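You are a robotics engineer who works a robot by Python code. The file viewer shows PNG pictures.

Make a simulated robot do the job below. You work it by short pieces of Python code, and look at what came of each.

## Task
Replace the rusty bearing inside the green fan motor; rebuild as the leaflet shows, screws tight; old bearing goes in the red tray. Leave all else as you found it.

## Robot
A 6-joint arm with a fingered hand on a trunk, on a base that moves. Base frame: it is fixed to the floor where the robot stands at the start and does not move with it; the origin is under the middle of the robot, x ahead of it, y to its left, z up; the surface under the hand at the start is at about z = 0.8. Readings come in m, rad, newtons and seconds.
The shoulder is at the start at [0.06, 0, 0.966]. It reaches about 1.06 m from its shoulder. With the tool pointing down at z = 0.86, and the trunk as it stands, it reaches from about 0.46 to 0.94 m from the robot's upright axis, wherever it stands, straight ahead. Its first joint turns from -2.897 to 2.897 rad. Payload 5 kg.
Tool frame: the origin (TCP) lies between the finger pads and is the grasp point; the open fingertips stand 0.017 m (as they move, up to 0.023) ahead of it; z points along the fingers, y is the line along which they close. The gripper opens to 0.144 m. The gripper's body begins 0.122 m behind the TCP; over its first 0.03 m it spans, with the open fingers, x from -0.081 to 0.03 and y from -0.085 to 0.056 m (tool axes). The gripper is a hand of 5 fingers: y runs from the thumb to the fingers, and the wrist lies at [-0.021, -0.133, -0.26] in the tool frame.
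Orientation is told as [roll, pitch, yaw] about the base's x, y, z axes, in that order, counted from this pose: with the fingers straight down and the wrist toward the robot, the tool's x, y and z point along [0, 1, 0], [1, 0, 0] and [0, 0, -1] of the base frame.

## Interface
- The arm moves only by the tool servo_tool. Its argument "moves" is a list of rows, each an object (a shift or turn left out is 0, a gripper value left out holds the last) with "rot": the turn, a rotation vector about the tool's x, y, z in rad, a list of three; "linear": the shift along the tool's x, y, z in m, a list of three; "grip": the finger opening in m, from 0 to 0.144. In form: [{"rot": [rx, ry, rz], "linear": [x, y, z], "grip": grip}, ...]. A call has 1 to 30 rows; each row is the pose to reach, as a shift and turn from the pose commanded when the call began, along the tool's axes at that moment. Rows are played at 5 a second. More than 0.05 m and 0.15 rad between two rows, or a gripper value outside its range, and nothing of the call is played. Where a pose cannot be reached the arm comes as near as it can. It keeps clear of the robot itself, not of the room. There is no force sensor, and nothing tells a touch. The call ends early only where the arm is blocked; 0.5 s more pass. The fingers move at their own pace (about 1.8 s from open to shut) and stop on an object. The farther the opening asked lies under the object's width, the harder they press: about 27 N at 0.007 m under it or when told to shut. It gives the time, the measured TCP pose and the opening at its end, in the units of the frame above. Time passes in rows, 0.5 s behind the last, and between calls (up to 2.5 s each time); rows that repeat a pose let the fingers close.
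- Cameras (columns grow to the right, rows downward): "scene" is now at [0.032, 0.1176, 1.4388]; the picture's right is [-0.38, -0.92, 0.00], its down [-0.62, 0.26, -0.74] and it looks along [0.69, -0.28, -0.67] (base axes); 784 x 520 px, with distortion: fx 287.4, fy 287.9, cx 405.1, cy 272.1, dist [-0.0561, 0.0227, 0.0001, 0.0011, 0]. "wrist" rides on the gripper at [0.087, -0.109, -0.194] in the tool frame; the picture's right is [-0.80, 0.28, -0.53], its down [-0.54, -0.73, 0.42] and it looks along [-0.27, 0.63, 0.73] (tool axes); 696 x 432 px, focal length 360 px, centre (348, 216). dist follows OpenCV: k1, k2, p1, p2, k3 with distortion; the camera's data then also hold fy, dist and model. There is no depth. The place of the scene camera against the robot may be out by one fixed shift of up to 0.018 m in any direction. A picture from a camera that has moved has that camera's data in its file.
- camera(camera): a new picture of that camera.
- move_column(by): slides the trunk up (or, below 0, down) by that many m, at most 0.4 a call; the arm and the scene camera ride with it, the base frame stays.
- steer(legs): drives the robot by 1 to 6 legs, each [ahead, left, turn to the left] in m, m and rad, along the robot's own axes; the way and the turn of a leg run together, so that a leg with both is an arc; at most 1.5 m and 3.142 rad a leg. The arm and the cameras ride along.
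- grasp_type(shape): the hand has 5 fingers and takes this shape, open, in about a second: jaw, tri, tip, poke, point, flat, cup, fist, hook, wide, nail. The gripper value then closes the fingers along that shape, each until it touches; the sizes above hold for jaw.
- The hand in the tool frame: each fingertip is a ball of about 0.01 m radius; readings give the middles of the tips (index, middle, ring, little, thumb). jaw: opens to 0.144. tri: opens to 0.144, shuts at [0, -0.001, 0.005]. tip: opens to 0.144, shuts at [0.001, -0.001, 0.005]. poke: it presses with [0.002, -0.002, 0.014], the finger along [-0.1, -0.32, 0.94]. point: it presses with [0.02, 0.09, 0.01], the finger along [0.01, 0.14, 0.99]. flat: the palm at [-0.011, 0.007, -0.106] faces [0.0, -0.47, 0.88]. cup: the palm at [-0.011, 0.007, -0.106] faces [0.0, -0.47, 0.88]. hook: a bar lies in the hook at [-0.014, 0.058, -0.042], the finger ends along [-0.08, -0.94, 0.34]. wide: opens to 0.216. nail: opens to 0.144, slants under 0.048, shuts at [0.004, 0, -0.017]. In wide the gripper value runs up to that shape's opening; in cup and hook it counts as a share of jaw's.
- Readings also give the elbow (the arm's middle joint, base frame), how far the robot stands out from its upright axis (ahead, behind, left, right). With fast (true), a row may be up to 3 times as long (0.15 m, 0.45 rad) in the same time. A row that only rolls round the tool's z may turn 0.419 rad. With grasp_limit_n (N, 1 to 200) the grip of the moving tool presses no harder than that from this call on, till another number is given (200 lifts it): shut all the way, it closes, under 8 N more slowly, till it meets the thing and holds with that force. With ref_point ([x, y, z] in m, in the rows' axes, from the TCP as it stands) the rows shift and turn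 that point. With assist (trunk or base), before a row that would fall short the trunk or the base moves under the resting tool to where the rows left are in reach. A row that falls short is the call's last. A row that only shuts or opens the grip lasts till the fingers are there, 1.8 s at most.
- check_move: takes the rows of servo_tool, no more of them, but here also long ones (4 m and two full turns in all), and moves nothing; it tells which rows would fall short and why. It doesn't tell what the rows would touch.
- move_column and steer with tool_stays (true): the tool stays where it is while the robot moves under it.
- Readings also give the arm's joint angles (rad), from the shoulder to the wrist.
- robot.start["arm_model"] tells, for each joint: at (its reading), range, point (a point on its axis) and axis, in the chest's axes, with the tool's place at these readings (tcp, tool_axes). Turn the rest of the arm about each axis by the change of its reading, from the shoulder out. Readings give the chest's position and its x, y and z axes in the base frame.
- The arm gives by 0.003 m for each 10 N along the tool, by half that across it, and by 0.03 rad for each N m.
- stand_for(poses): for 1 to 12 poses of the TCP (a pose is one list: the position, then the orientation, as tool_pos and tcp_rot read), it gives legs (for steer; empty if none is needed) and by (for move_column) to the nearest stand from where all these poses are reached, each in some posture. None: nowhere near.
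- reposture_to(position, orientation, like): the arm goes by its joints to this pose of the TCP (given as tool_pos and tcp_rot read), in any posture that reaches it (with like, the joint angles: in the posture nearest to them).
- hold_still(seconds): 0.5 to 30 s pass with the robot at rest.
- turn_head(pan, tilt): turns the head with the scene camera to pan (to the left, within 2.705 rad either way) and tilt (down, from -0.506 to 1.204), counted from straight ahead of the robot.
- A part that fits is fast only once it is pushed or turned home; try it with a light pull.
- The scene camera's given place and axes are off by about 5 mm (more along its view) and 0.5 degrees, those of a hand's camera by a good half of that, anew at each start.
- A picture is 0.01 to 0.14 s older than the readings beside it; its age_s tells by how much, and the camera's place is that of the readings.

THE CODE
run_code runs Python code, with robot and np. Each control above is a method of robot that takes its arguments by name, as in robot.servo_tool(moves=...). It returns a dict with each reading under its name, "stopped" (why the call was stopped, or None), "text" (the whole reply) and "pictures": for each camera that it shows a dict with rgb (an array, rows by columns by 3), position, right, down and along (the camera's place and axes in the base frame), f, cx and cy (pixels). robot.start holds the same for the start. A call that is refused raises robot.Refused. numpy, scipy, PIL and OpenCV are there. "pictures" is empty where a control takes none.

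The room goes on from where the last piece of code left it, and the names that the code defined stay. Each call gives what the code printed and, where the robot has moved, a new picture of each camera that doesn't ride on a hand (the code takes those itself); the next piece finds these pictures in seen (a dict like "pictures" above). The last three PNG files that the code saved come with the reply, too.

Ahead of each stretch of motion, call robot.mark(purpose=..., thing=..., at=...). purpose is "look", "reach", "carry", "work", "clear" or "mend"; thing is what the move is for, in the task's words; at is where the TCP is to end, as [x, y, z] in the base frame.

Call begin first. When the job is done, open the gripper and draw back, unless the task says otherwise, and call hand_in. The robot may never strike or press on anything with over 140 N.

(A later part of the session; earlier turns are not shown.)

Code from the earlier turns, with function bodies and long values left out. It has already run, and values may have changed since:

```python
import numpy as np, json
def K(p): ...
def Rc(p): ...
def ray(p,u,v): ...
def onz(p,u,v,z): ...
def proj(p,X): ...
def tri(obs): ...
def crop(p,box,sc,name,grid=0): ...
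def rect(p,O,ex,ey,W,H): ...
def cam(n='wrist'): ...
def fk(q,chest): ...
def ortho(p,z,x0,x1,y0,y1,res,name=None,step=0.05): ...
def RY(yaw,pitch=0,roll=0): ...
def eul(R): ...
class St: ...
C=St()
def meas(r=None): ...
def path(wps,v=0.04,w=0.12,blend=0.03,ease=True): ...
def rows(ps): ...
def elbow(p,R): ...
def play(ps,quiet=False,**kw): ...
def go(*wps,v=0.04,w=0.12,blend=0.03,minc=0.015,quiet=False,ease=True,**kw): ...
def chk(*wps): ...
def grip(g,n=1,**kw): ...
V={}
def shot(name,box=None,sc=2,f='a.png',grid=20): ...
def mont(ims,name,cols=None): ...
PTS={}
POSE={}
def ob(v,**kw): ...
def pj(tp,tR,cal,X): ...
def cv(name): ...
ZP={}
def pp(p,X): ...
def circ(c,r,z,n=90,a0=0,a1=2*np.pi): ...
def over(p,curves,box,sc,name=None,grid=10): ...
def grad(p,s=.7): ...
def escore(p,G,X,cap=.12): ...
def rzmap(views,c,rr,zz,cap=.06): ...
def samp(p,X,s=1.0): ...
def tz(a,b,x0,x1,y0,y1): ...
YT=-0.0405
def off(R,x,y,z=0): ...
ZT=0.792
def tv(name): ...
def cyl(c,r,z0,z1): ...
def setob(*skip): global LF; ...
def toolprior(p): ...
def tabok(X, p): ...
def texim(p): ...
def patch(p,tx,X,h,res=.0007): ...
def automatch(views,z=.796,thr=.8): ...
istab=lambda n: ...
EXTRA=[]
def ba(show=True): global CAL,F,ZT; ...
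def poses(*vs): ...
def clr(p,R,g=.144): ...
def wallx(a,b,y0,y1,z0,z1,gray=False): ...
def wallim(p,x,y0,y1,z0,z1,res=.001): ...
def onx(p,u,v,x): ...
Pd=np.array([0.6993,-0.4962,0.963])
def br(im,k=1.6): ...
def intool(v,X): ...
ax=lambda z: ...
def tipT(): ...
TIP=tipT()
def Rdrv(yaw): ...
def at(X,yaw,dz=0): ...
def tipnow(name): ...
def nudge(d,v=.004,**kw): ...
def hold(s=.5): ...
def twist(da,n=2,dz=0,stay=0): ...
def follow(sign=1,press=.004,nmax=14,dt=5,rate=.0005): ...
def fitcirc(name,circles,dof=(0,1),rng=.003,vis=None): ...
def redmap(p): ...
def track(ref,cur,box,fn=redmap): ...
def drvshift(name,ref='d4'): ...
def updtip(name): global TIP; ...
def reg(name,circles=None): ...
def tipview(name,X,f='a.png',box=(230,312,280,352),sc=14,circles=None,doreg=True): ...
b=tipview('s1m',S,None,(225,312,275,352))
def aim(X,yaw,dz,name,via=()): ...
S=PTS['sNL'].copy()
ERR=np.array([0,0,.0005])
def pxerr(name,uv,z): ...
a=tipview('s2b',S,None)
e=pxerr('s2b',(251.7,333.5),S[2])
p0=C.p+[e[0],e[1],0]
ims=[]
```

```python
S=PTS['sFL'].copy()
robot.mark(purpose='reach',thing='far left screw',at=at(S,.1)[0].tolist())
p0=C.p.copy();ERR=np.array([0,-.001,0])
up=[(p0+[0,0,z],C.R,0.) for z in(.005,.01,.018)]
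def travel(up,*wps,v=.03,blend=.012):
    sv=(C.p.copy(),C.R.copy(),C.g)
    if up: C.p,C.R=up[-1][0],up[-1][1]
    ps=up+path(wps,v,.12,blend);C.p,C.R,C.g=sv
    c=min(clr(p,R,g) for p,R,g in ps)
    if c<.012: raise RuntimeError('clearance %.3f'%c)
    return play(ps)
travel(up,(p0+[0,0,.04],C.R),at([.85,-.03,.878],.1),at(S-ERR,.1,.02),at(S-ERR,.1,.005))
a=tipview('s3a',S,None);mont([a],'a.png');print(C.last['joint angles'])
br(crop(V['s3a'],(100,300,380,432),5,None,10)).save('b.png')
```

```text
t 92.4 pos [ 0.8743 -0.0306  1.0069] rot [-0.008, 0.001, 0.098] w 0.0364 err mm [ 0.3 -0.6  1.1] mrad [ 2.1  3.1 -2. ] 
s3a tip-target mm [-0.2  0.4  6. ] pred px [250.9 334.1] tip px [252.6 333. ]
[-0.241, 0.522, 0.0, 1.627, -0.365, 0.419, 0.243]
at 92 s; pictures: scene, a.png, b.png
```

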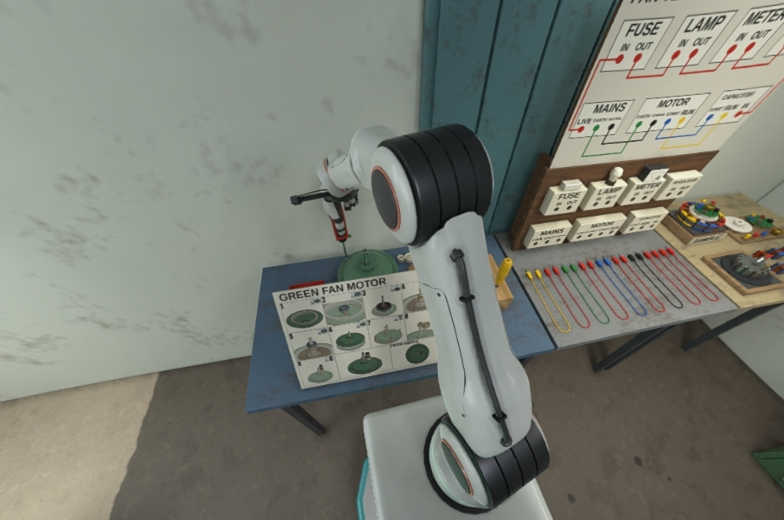

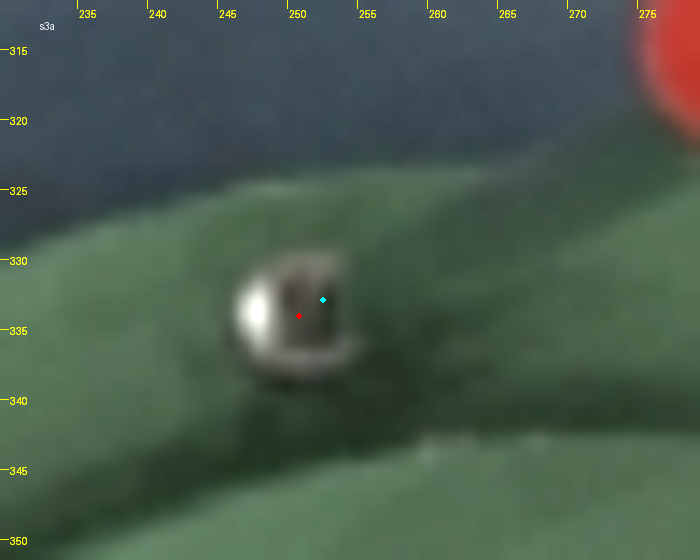

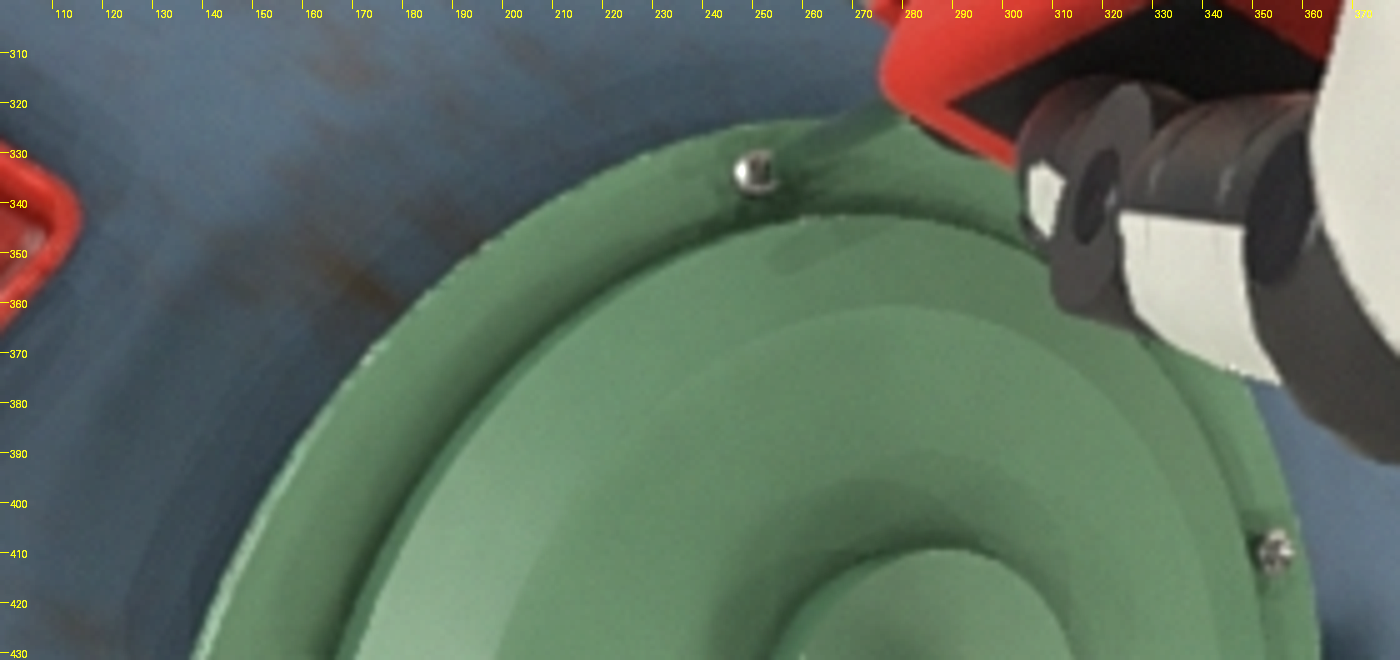

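```python
e=pxerr('s3a',(251.3,333.5),S[2]);print(e)
robot.mark(purpose='work',thing='far left screw',at=(C.p+e).tolist())
def runout(e,name):
    p0=C.p+e
    play([(p0+[0,0,z],C.R,0.) for z in(.003,0,-.003,-.0055,-.0075)])
    z0=meas()[0][2];zs=[]
    for k in range(5):
        r=play([(p0+[0,0,-.0075+min(.002,.0007*k)],C.R,0.)]*3,quiet=True);zs.append(r['tool_pos'][2]-z0)
        if k>=2 and zs[-1]>.0025 and abs(zs[-1]-zs[-2])<.0007: break
    print('rise mm',(np.array(zs)*1000).round(1));return zs[-1],tipview(name,S,None)
rise,a=runout(e,'s3b')
assert rise>.0025
S=PTS['sFR'].copy();S[2]=.8425
robot.mark(purpose='reach',thing='far right screw',at=at(S,.1)[0].tolist())
p0=C.p.copy();ERR=np.array([0,0.0005,0])
travel([(p0+[0,0,z],C.R,0.) for z in(.005,.01,.018)],(p0+[0,0,.038],C.R),at([.87,-.14,.876],.1),at(S-ERR,.1,.02),at(S-ERR,.1,.005))
b=tipview('s4a',S,None);mont([a,b],'a.png');br(crop(V['s4a'],(80,220,330,432),5,None,10)).save('b.png')
```

```text
[ 0.0009 -0.0005 -0.006 ]
t 93.6 pos [ 0.8762 -0.03    1.0001] rot [-0.008, -0.001, 0.098] w 0.0367 err mm [1.3 0.4 7.9] mrad [ 2.3  1.1 -2. ] 
rise mm [0.2 1.5 2.1 2.4 2.4]
s3b tip-target mm [1.4 0.6 1.5] pred px [251.  335.9] tip px [251.8 333.9]
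Traceback (most recent call last):
  File "code55", line 12, in <module>
    assert rise>.0025
           ^^^^^^^^^^
AssertionError
at 97 s; pictures: scene
```

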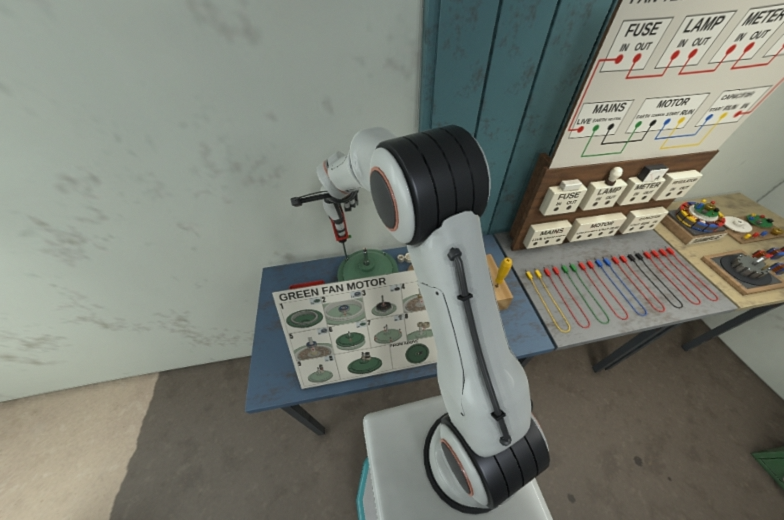

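```python
S=PTS['sFR'].copy();S[2]=.8425
robot.mark(purpose='reach',thing='far right screw',at=at(S,.1)[0].tolist())
p0=C.p.copy();ERR=np.array([0,0.0005,0])
travel([(p0+[0,0,z],C.R,0.) for z in(.005,.01,.018)],(p0+[0,0,.038],C.R),at([.87,-.14,.876],.1),at(S-ERR,.1,.02),at(S-ERR,.1,.005))
b=tipview('s4a',S,None);mont([a,b],'a.png');br(crop(V['s4a'],(80,220,330,432),5,None,10)).save('b.png')
```

```text
t 99.8 pos [ 0.8683 -0.17    1.0059] rot [-0.008, -0.001, 0.098] w 0.0366 err mm [-0.9 -0.6  0.4] mrad [ 2.3  1.1 -2. ] 
s4a tip-target mm [-0.2 -0.1  5.4] pred px [250.5 333.4] tip px [252.4 332.6]
at 100 s; pictures: scene, a.png, b.png
```

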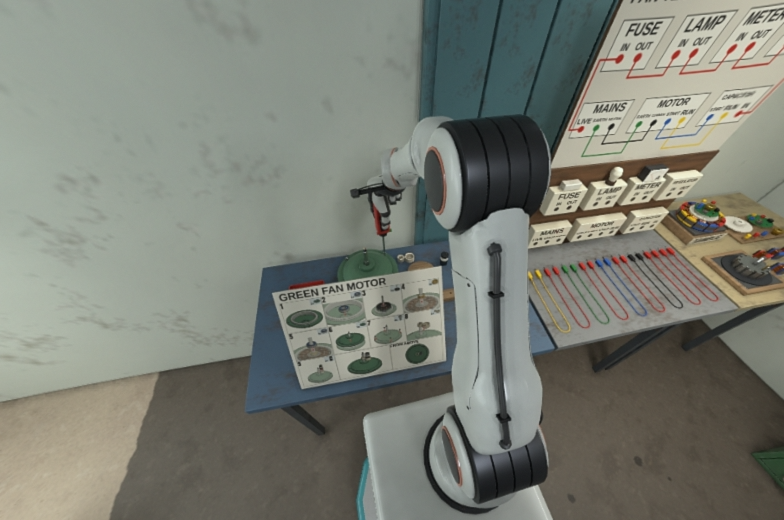

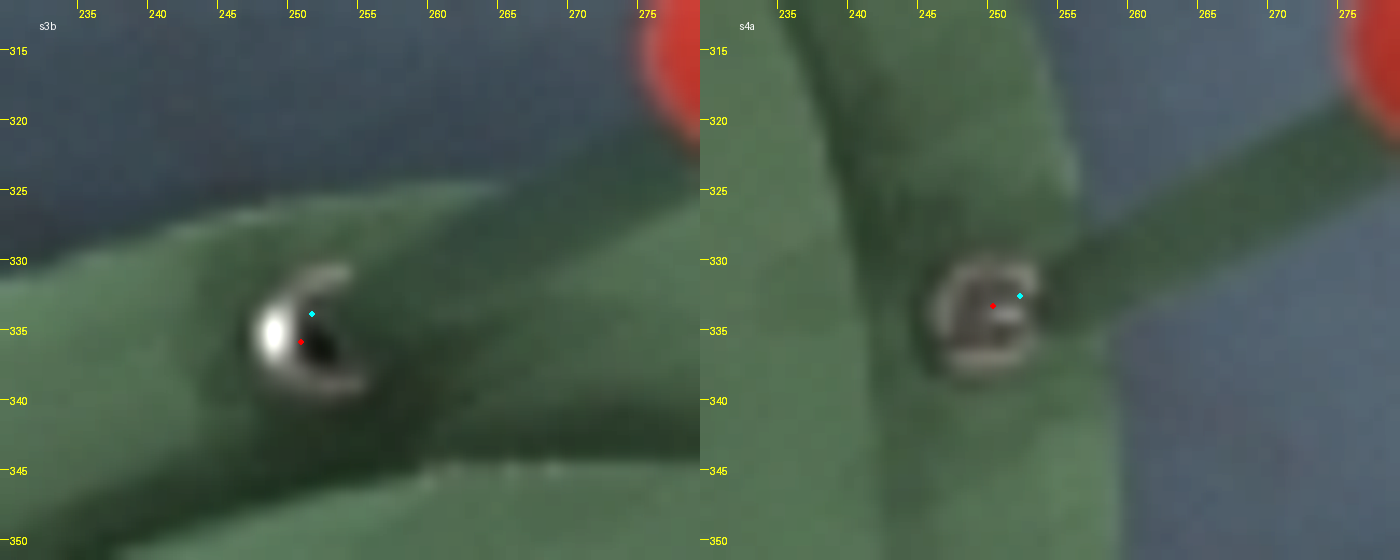

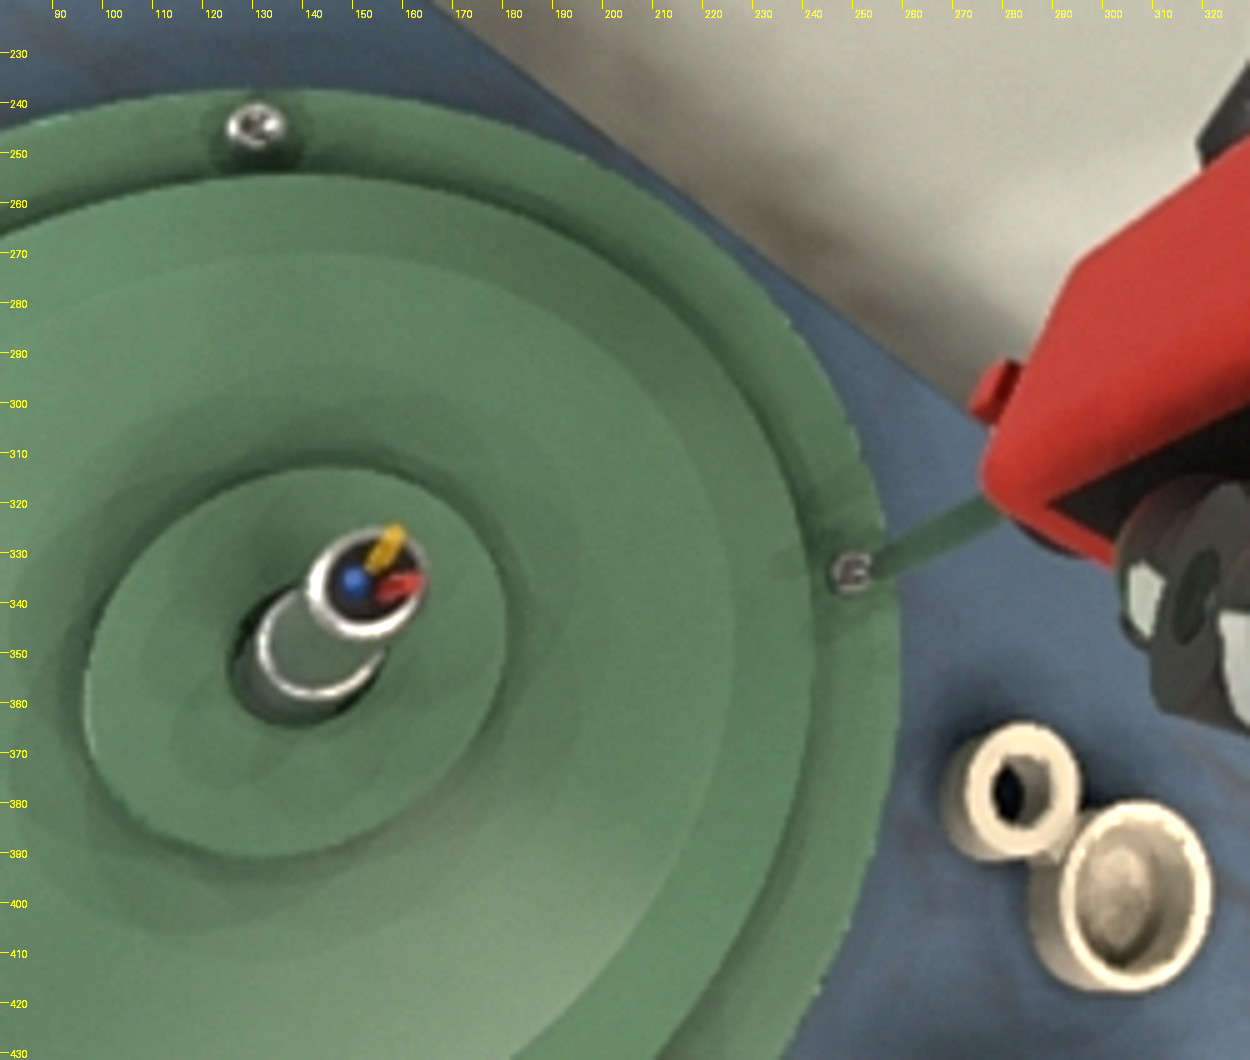

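```python
def settip(u,v):
    global TIP
    TIP=onz(tv('d4'),u,v,.158)
def updtip(name): return TIP
settip(252.8,334.3)
e=pxerr('s4a',(250.3,333.8),S[2]);print(e)
robot.mark(purpose='work',thing='far right screw',at=(C.p+e).tolist())
rise,a=runout(e,'s4b');mont([a],'a.png')
```

```text
[ 0.0009  0.0013 -0.0054]
t 101.0 pos [ 0.8724 -0.1692  0.9997] rot [-0.008, 0.001, 0.098] w 0.0365 err mm [ 2.3 -1.1  7. ] mrad [ 2.1  3.1 -2. ] 
rise mm [0.9 0.9 0.7 1.2 3.1]
s4b tip-target mm [ 1.9 -0.6  1.6] pred px [250.7 336. ] tip px [252.8 334.3]
at 105 s; pictures: scene, a.png
```

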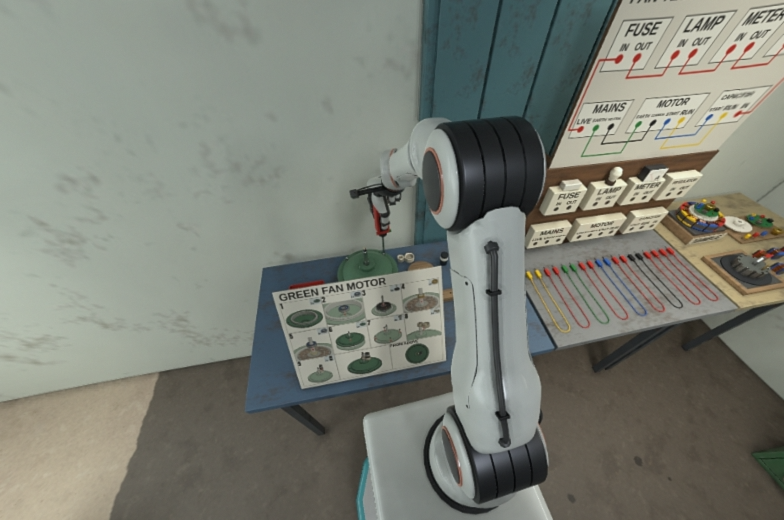

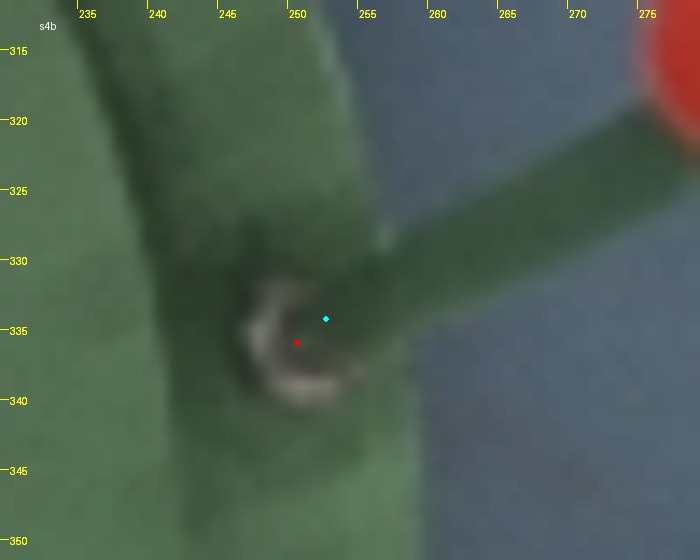

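```python
hold(.5)
H=PTS['redhole'].copy()
robot.mark(purpose='carry',thing='red screwdriver',at=Pd.tolist())
setob('red','shaft','yel','block')
p0=C.p.copy();ERR=np.array([-.001,-.002,0])
travel([(p0+[-.001,0,z],C.R,0.) for z in(.005,.01,.018)],(p0+[0,0,.06],C.R),at([.76,-.42,.915],YT),at(H-ERR,YT,.035),at(H-ERR,YT,.01),v=.04,blend=.02)
a=tipview('r1',H,None,doreg=False);mont([a],'a.png');crop(V['r1'],(0,0,696,432),2,'b.png');
```

```text
t 107.8 pos [ 0.8715 -0.1689  1.0028] rot [-0.008, 0.001, 0.098] w 0.0371 err mm [ 1.4 -0.8  8.1] mrad [ 2.1  3.1 -2. ]
t 111.9 pos [ 0.7021 -0.4951  1.0386] rot [-0.012, 0.0, -0.041] w 0.037 err mm [0.6 0.1 2.1] mrad [-1.5  2.  -0.5] 
r1 tip-target mm [ 1.6  2.5 11.8] pred px [250.2 339. ] tip px [252.8 334.3]
at 112 s; pictures: scene, a.png, b.png
```

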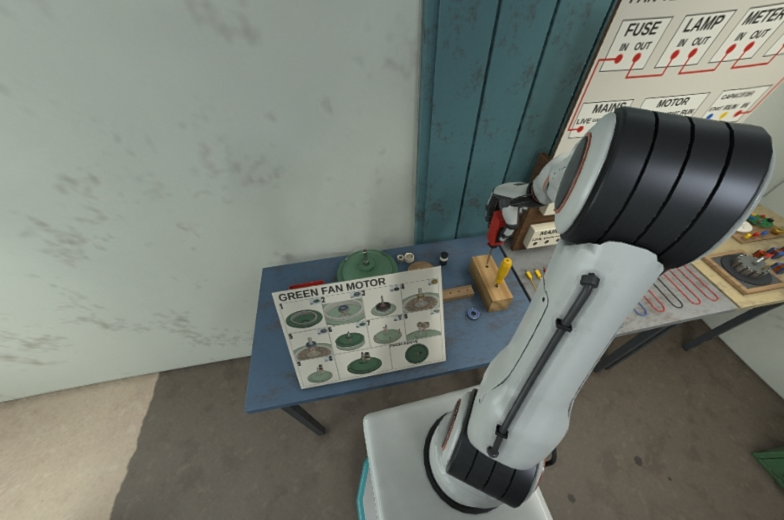

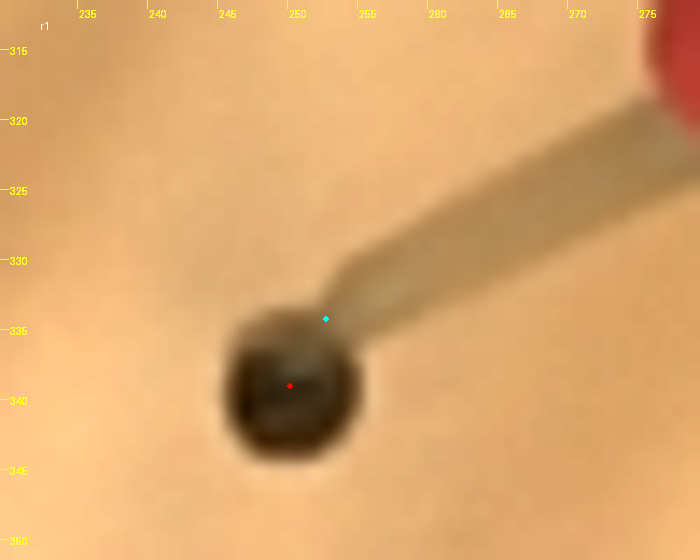

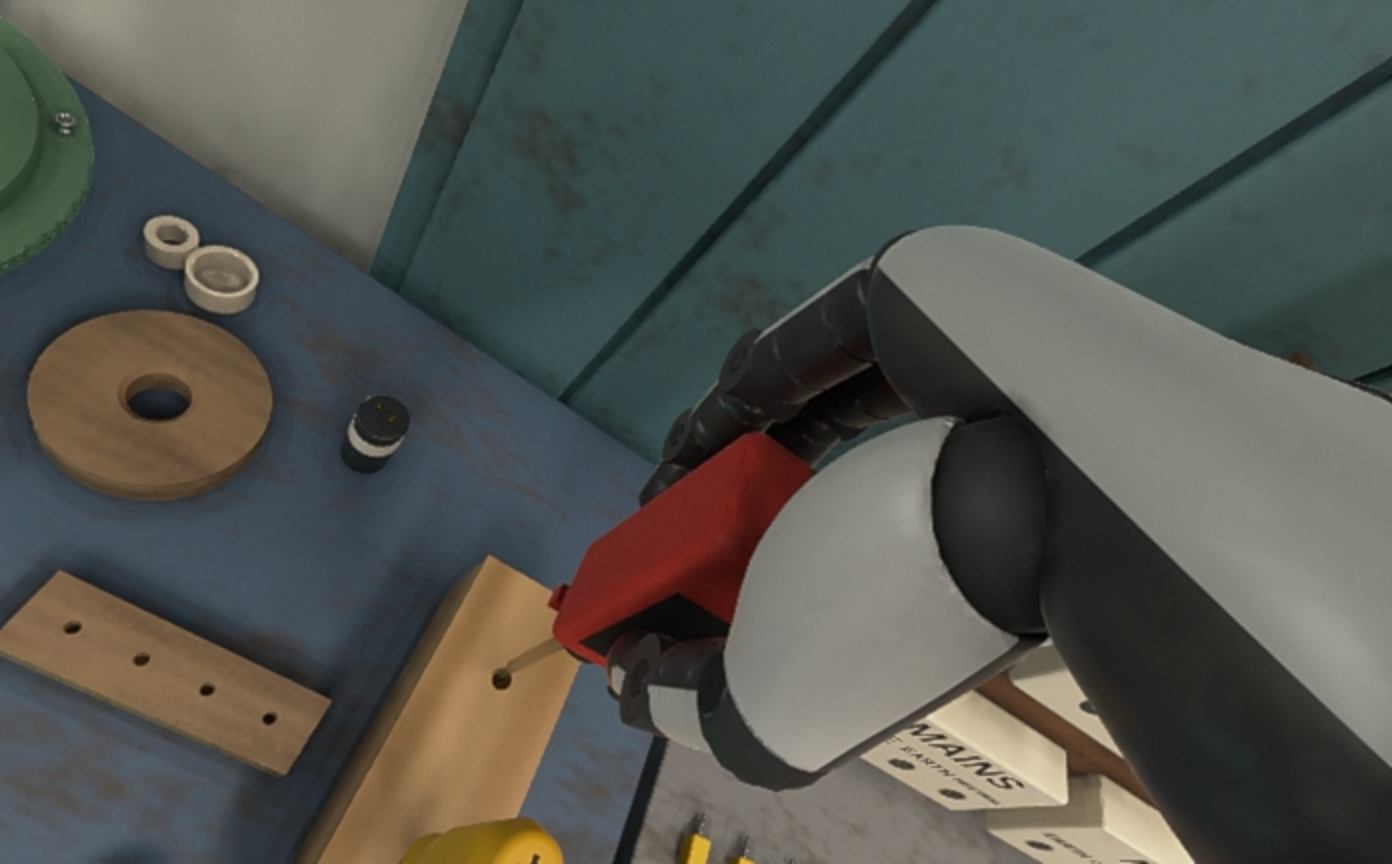

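```python
settip(252.5,334.5)
e=pxerr('r1',(250.3,338.9),H[2]);print(e)
p0=C.p+[e[0],e[1],0]
go((p0+[0,0,-.006],C.R),(p0+[0,0,-.025],C.R),v=.007,blend=0,ease=False)
assert abs(meas()[0][2]-C.p[2])<.004
Pdr=np.r_[p0[:2]+[0,0],.9625];Rdr=C.R.copy()
go((Pdr,C.R),v=.015)
shot('r2',(220,200,420,400),4,'a.png');
```

```text
[-0.0012 -0.0028 -0.0118]
t 113.1 pos [ 0.7    -0.4987  1.0114] rot [-0.011, -0.003, -0.041] w 0.037 err mm [-0.3 -0.7 -0.1] mrad [-0.7 -1.1 -0.5] 
t 114.5 pos [ 0.6997 -0.4992  0.9636] rot [-0.011, -0.001, -0.043] w 0.037 err mm [-0.6 -1.2  1.1] mrad [-0.6  0.9 -2.5]
at 115 s; pictures: scene, a.png
```

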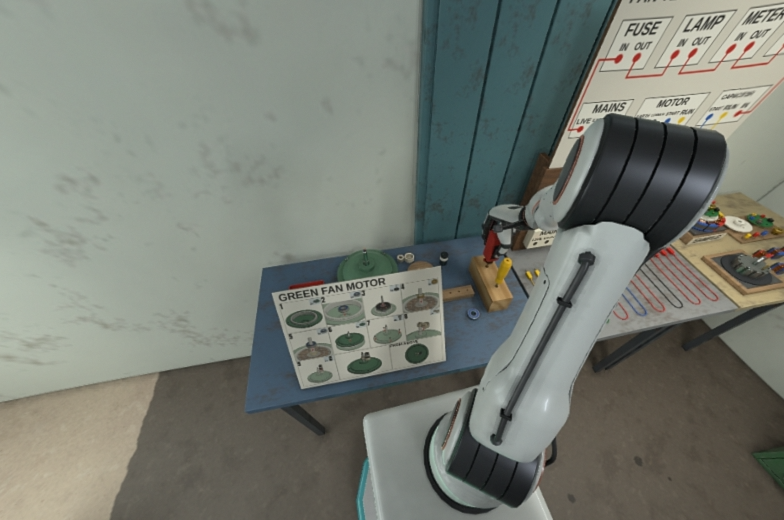

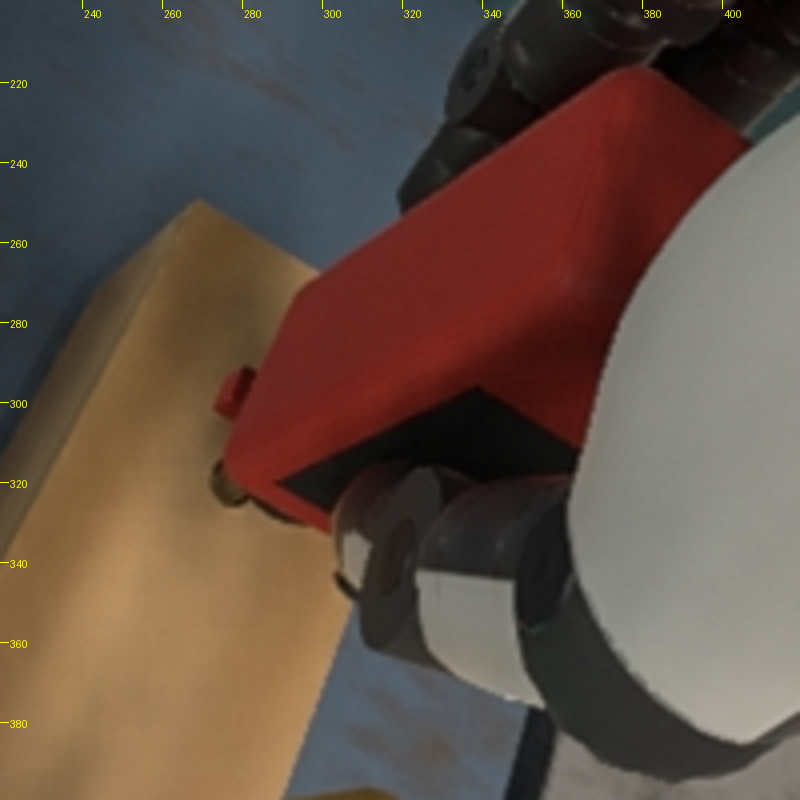

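```python
robot.mark(purpose='clear',thing='red screwdriver',at=(Pdr+[0,0,.11]).tolist())
play([(Pdr,Rdr,0.048)]*2);print(C.last['fingertips'])
shot('r3',f=None)
go((Pdr+[0,0,.1],Rdr),v=.025,ease=False);shot('r4',f='a.png')
setob()
go(([0.75,-0.36,1.075],RY(.2)),minc=.005)
r=robot.grasp_type(shape='tip');C.last=r;C.g=.144;print(r['fingertips'],r['gripper_width'],r['joint angles'])
shot('r5',f='b.png');S6=cam('scene');br(crop(S6,(400,140,560,290),7,None,10),1.2).save('c.png')
```

```text
t 116.2 pos [ 0.6999 -0.4993  0.9633] rot [-0.011, -0.001, -0.043] w 0.0486 err mm [-0.4 -1.3  0.8] mrad [-0.6  0.9 -2.5] 
[[0.0131, 0.0339, 0.0045], [-0.0122, 0.0334, 0.0045], [-0.035, -0.0103, -0.0815], [-0.0522, -0.0113, -0.0904], [0.0002, -0.0349, 0.0036]]
t 117.7 pos [ 0.701  -0.4986  1.0636] rot [-0.012, -0.001, -0.043] w 0.0486 err mm [ 0.7 -0.6  1.1] mrad [-1.6  1.  -2.5] 
t 119.2 pos [ 0.7503 -0.3594  1.0775] rot [-0.006, 0.004, 0.2] w 0.0486 err mm [0.3 0.6 2.5] mrad [-6.7  2.7  0. ] 
[[0.002, 0.0806, 0.0044], [-0.0131, -0.0051, -0.0632], [-0.0347, -0.0106, -0.0795], [-0.0519, -0.0107, -0.0888], [0.0001, -0.0819, 0.0033]] 0.1367 [0.436, 0.211, 0.0, 1.885, 0.49, 0.709, -1.297]
at 121 s; pictures: scene, a.png, b.png, c.png
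```

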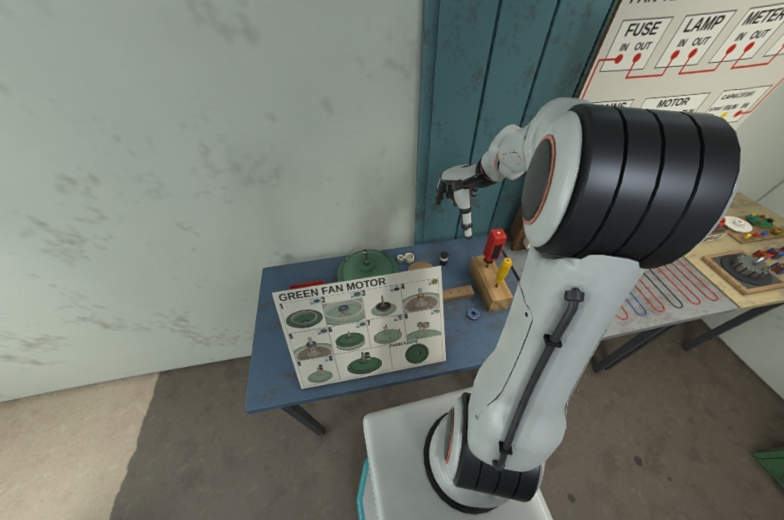

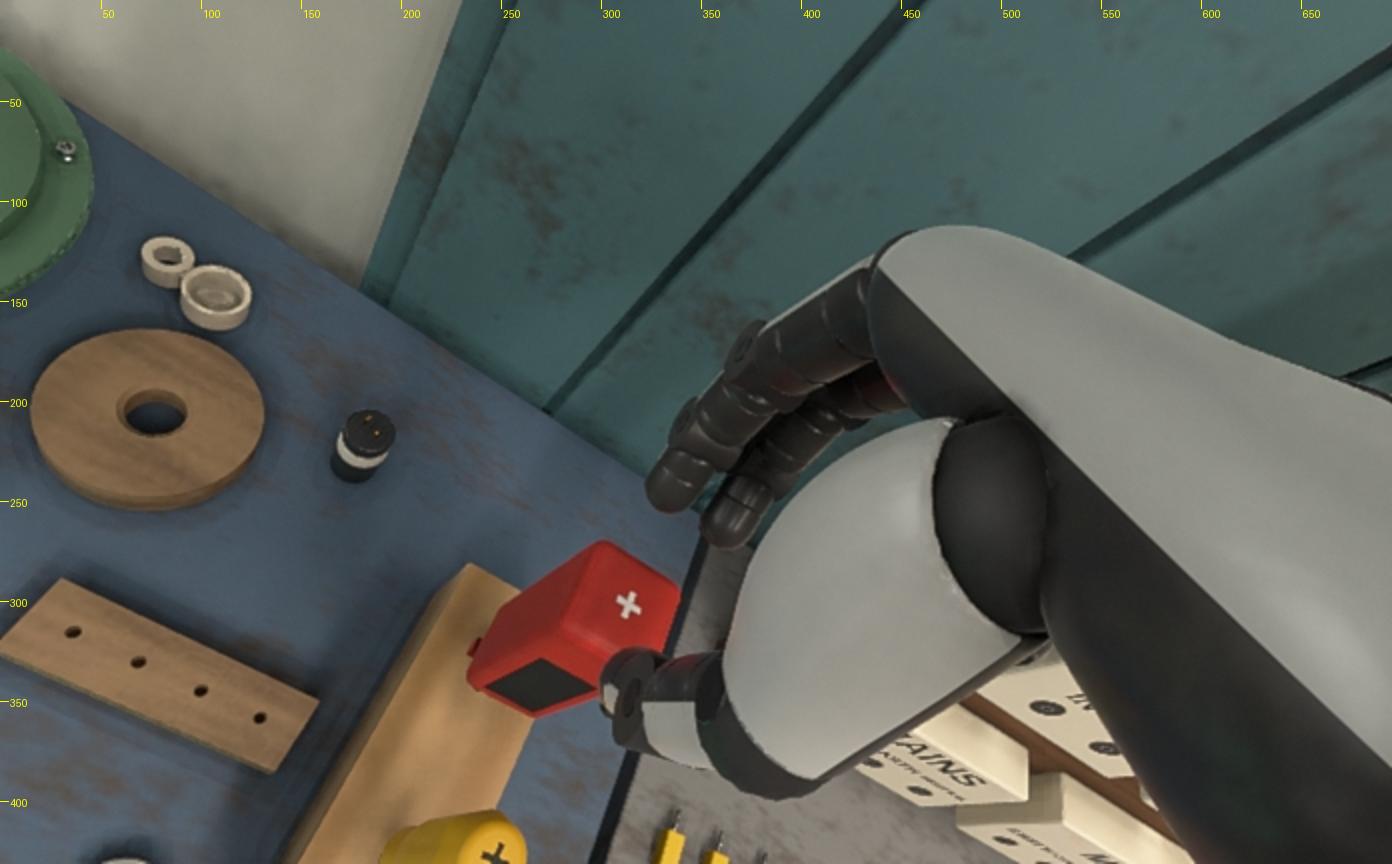

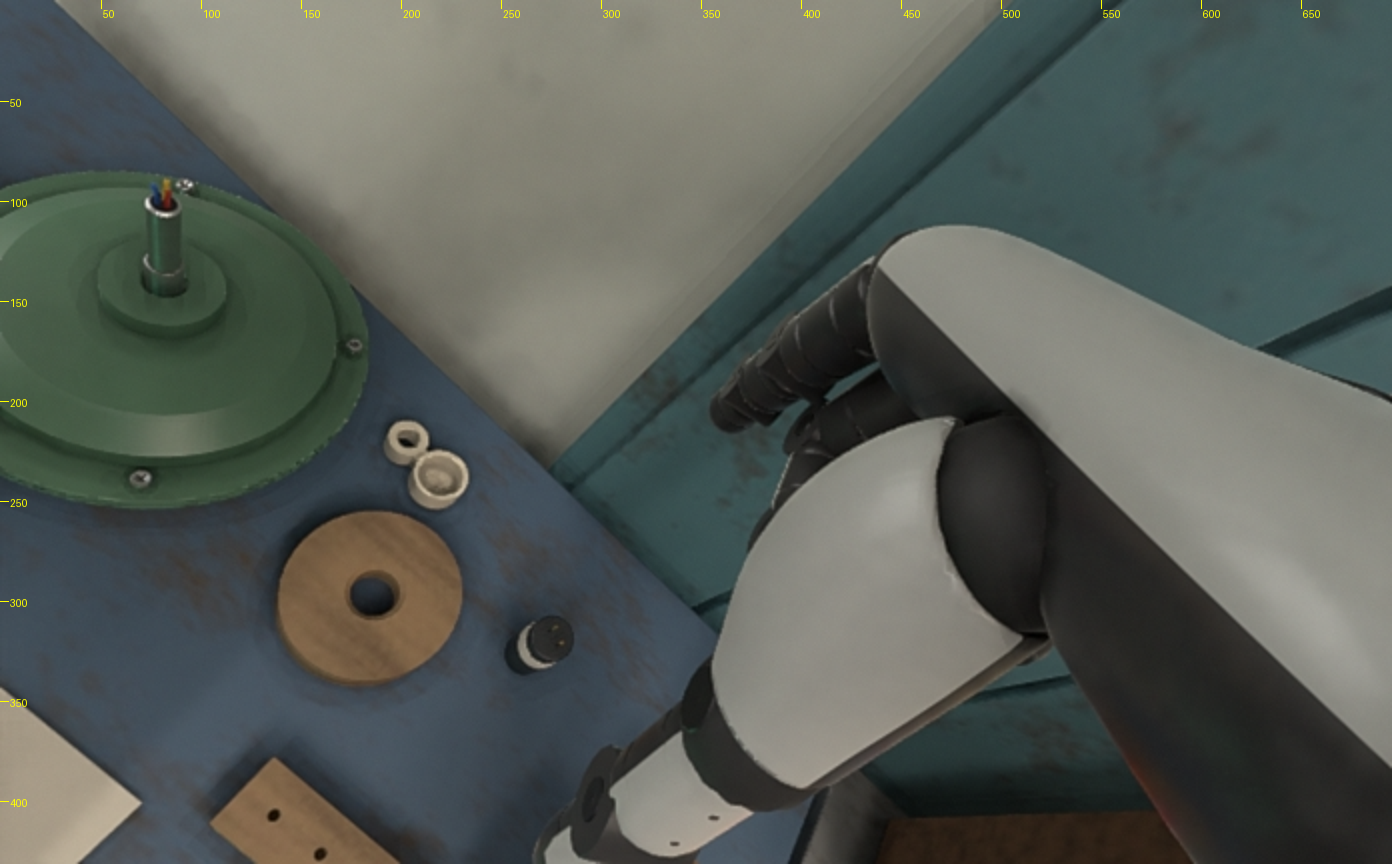

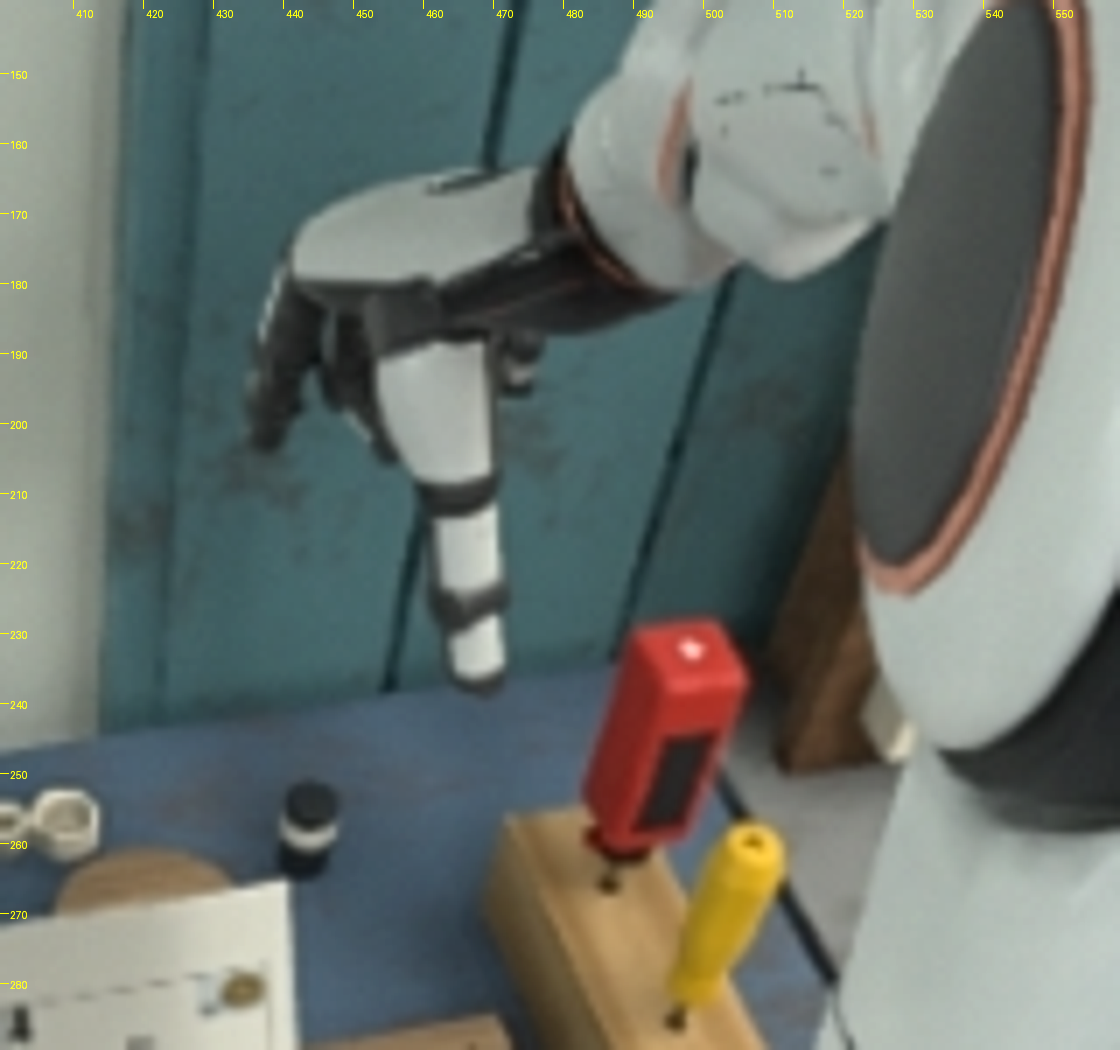

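```python
def blob(p,uv,rad=6,dark=True):
    g=p['rgb'].astype(float).mean(-1);u0,v0=np.array(uv,float)
    for it in range(3):
        U,W=np.meshgrid(np.arange(int(u0)-rad-2,int(u0)+rad+4),np.arange(int(v0)-rad-2,int(v0)+rad+4));ok=(U>=0)&(U<696)&(W>=0)&(W<432)
        a=g[W.clip(0,431),U.clip(0,695)];d=np.hypot(U-u0,W-v0);bg=np.median(a[(d>rad)&(d<rad+2)&ok]);w=np.clip((bg-a)/bg-.08,0,.25)*(d<=rad)*ok
        u0,v0=(U*w).sum()/w.sum(),(W*w).sum()/w.sum()
    return u0,v0,.4
for v in('W2','d0','d1','d4','r1','r4','r5'):
    for h in('h1','h2','h3','h4'):
        uv=pp(cv(v),PTS[h])
        if 8<uv[0]<400 and uv[1]<424:
            b=blob(V[v],uv,4 if v=='W2' else 7);ob(v,**{h:b})
ob('r1',redhole=(250.3,338.9),blk=(245,277.8));ob('r4',blk=(235,281.3))
ob('s4a',shaft=(152.6,335.8,1),col=(283.8,377.3,.7),cup=(306.6,398.5,.8),sFR=(250.3,333.8))
ob('r5',shaft=(81.5,101,.8),uFR=(176.7,172.3),uNR=(70.2,239),uFL=(92.3,92.2));ob('r4',uFR=(32.5,74));ob('r1',uFR=(32.3,60));ob('s4a',uFL=(130.8,244.3));ob('s1m',uNR=(242.6,338.2));ob('s1l',uNR=(250.2,334.6))
for k in('FR','NR','FL'): PTS['u'+k]=PTS['s'+k]+[0,0,.004];EXTRA.append(lambda P,zt,k=k:(P['u'+k][:2]-P['s'+k][:2])/.0003)
EXTRA.append(lambda P,zt:np.diff([P[h][2] for h in('h1','h2','h3','h4')])/.0002);EXTRA.append(lambda P,zt:np.diff([P[h][2] for h in('sFL','sFR','sNL','sNR')])/.0002)
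ZP.pop('cup')
for v in list(POSE):
    if v[0]=='s': POSE.pop(v)
automatch(['W1','W2','m1','m2','c0','c3','c6','h0','h4','h9','d0','d1','d2','d4','r1','r4','r5','s2a','s3a','s4a','s1m','s1l'],ZT)
ba()
mont([br(crop(V['r4'],(18,60,48,90),16,None,5)),br(crop(V['r1'],(18,46,48,76),16,None,5)),br(crop(V['r5'],(55,225,85,255),16,None,5))],'a.png')
```

```text
47 Counter({'d4': 21, 'd0': 21, 'd1': 20, 'r4': 20, 'd2': 19, 'r1': 19, 'h0': 18, 'h4': 17, 'W2': 17, 's1m': 16, 's1l': 16, 's2a': 16, 'm2': 15, 's3a': 13, 'c0': 12, 'm1': 12, 'c6': 12, 'c3': 12, 'r5': 10, 's4a': 6, 'c2': 2, 'd3': 1})
cal [-1.5 -1.6 -1.9 -0.3 -0.7 -1.1] sd [0.7 0.9 1.1 1.2 1.2 1. ] F 360.2 0.8 ZT 0.7993 0.001 chi2 396.9 dof 696
bear [ 0.5656 -0.4047  0.811 ] [0.9 1.  1. ] []
blk [ 0.7525 -0.4643  0.869 ] [1.2 0.8 2.4] []
cap [ 0.7985 -0.1284  0.954 ] [0.9 0.8 1.5] []
capP [ 0.8031 -0.3803  0.8503] [0.8 0.9 1.6] []
col [ 0.8577 -0.2283  0.8153] [0.9 0.7 1.6] []
cup [ 0.8518 -0.261   0.8174] [1.  0.8 1.8] []
h1 [ 0.6555 -0.3247  0.8218] [0.6 0.6 1.3] []
h2 [ 0.6543 -0.3546  0.8218] [0.6 0.6 1.3] []
h3 [ 0.653  -0.3847  0.8218] [0.6 0.6 1.3] []
h4 [ 0.6517 -0.4146  0.8218] [0.6 0.6 1.4] []
pBL [ 0.6779 -0.4843  0.9317] [1.  1.  2.6] []
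pBR [ 0.6765 -0.5094  0.9323] [1.1 1.2 2.9] []
pTL [ 0.678  -0.4847  0.9943] [1.  0.9 2.1] []
pTR [ 0.678  -0.5109  0.9919] [1.2 1.2 2.7] []
red [ 0.6991 -0.499   1.0238] [1.4 1.2 2.6] []
redhole [ 0.6987 -0.4967  0.8691] [1.  0.9 2.4] []
ring [ 0.767  -0.2835  0.8194] [0.7 0.7 1.8] [('d0', [1.1, -0.1])]
sFL [ 0.8724 -0.0295  0.8427] [0.8 0.7 1.2] []
sFR [ 0.8667 -0.1675  0.8427] [0.8 0.6 1.2] []
sNL [ 0.7351 -0.0242  0.8427] [0.7 0.6 1.2] []
sNR [ 0.7296 -0.1614  0.8427] [0.7 0.6 1.2] []
shaft [ 0.8006 -0.0956  0.9429] [0.7 0.6 1.1] []
uFL [ 0.8726 -0.0297  0.8445] [0.8 0.7 1.5] []
uFR [ 0.8666 -0.1674  0.8444] [0.8 0.7 1.3] []
uNR [ 0.7297 -0.1614  0.845 ] [0.7 0.6 1.6] []
yel [ 0.6162 -0.4968  0.9942] [0.8 1.  2.1] []
yelhole [ 0.6137 -0.4932  0.869 ] [1.3 1.2 2. ] []
at 121 s; pictures: a.png
```

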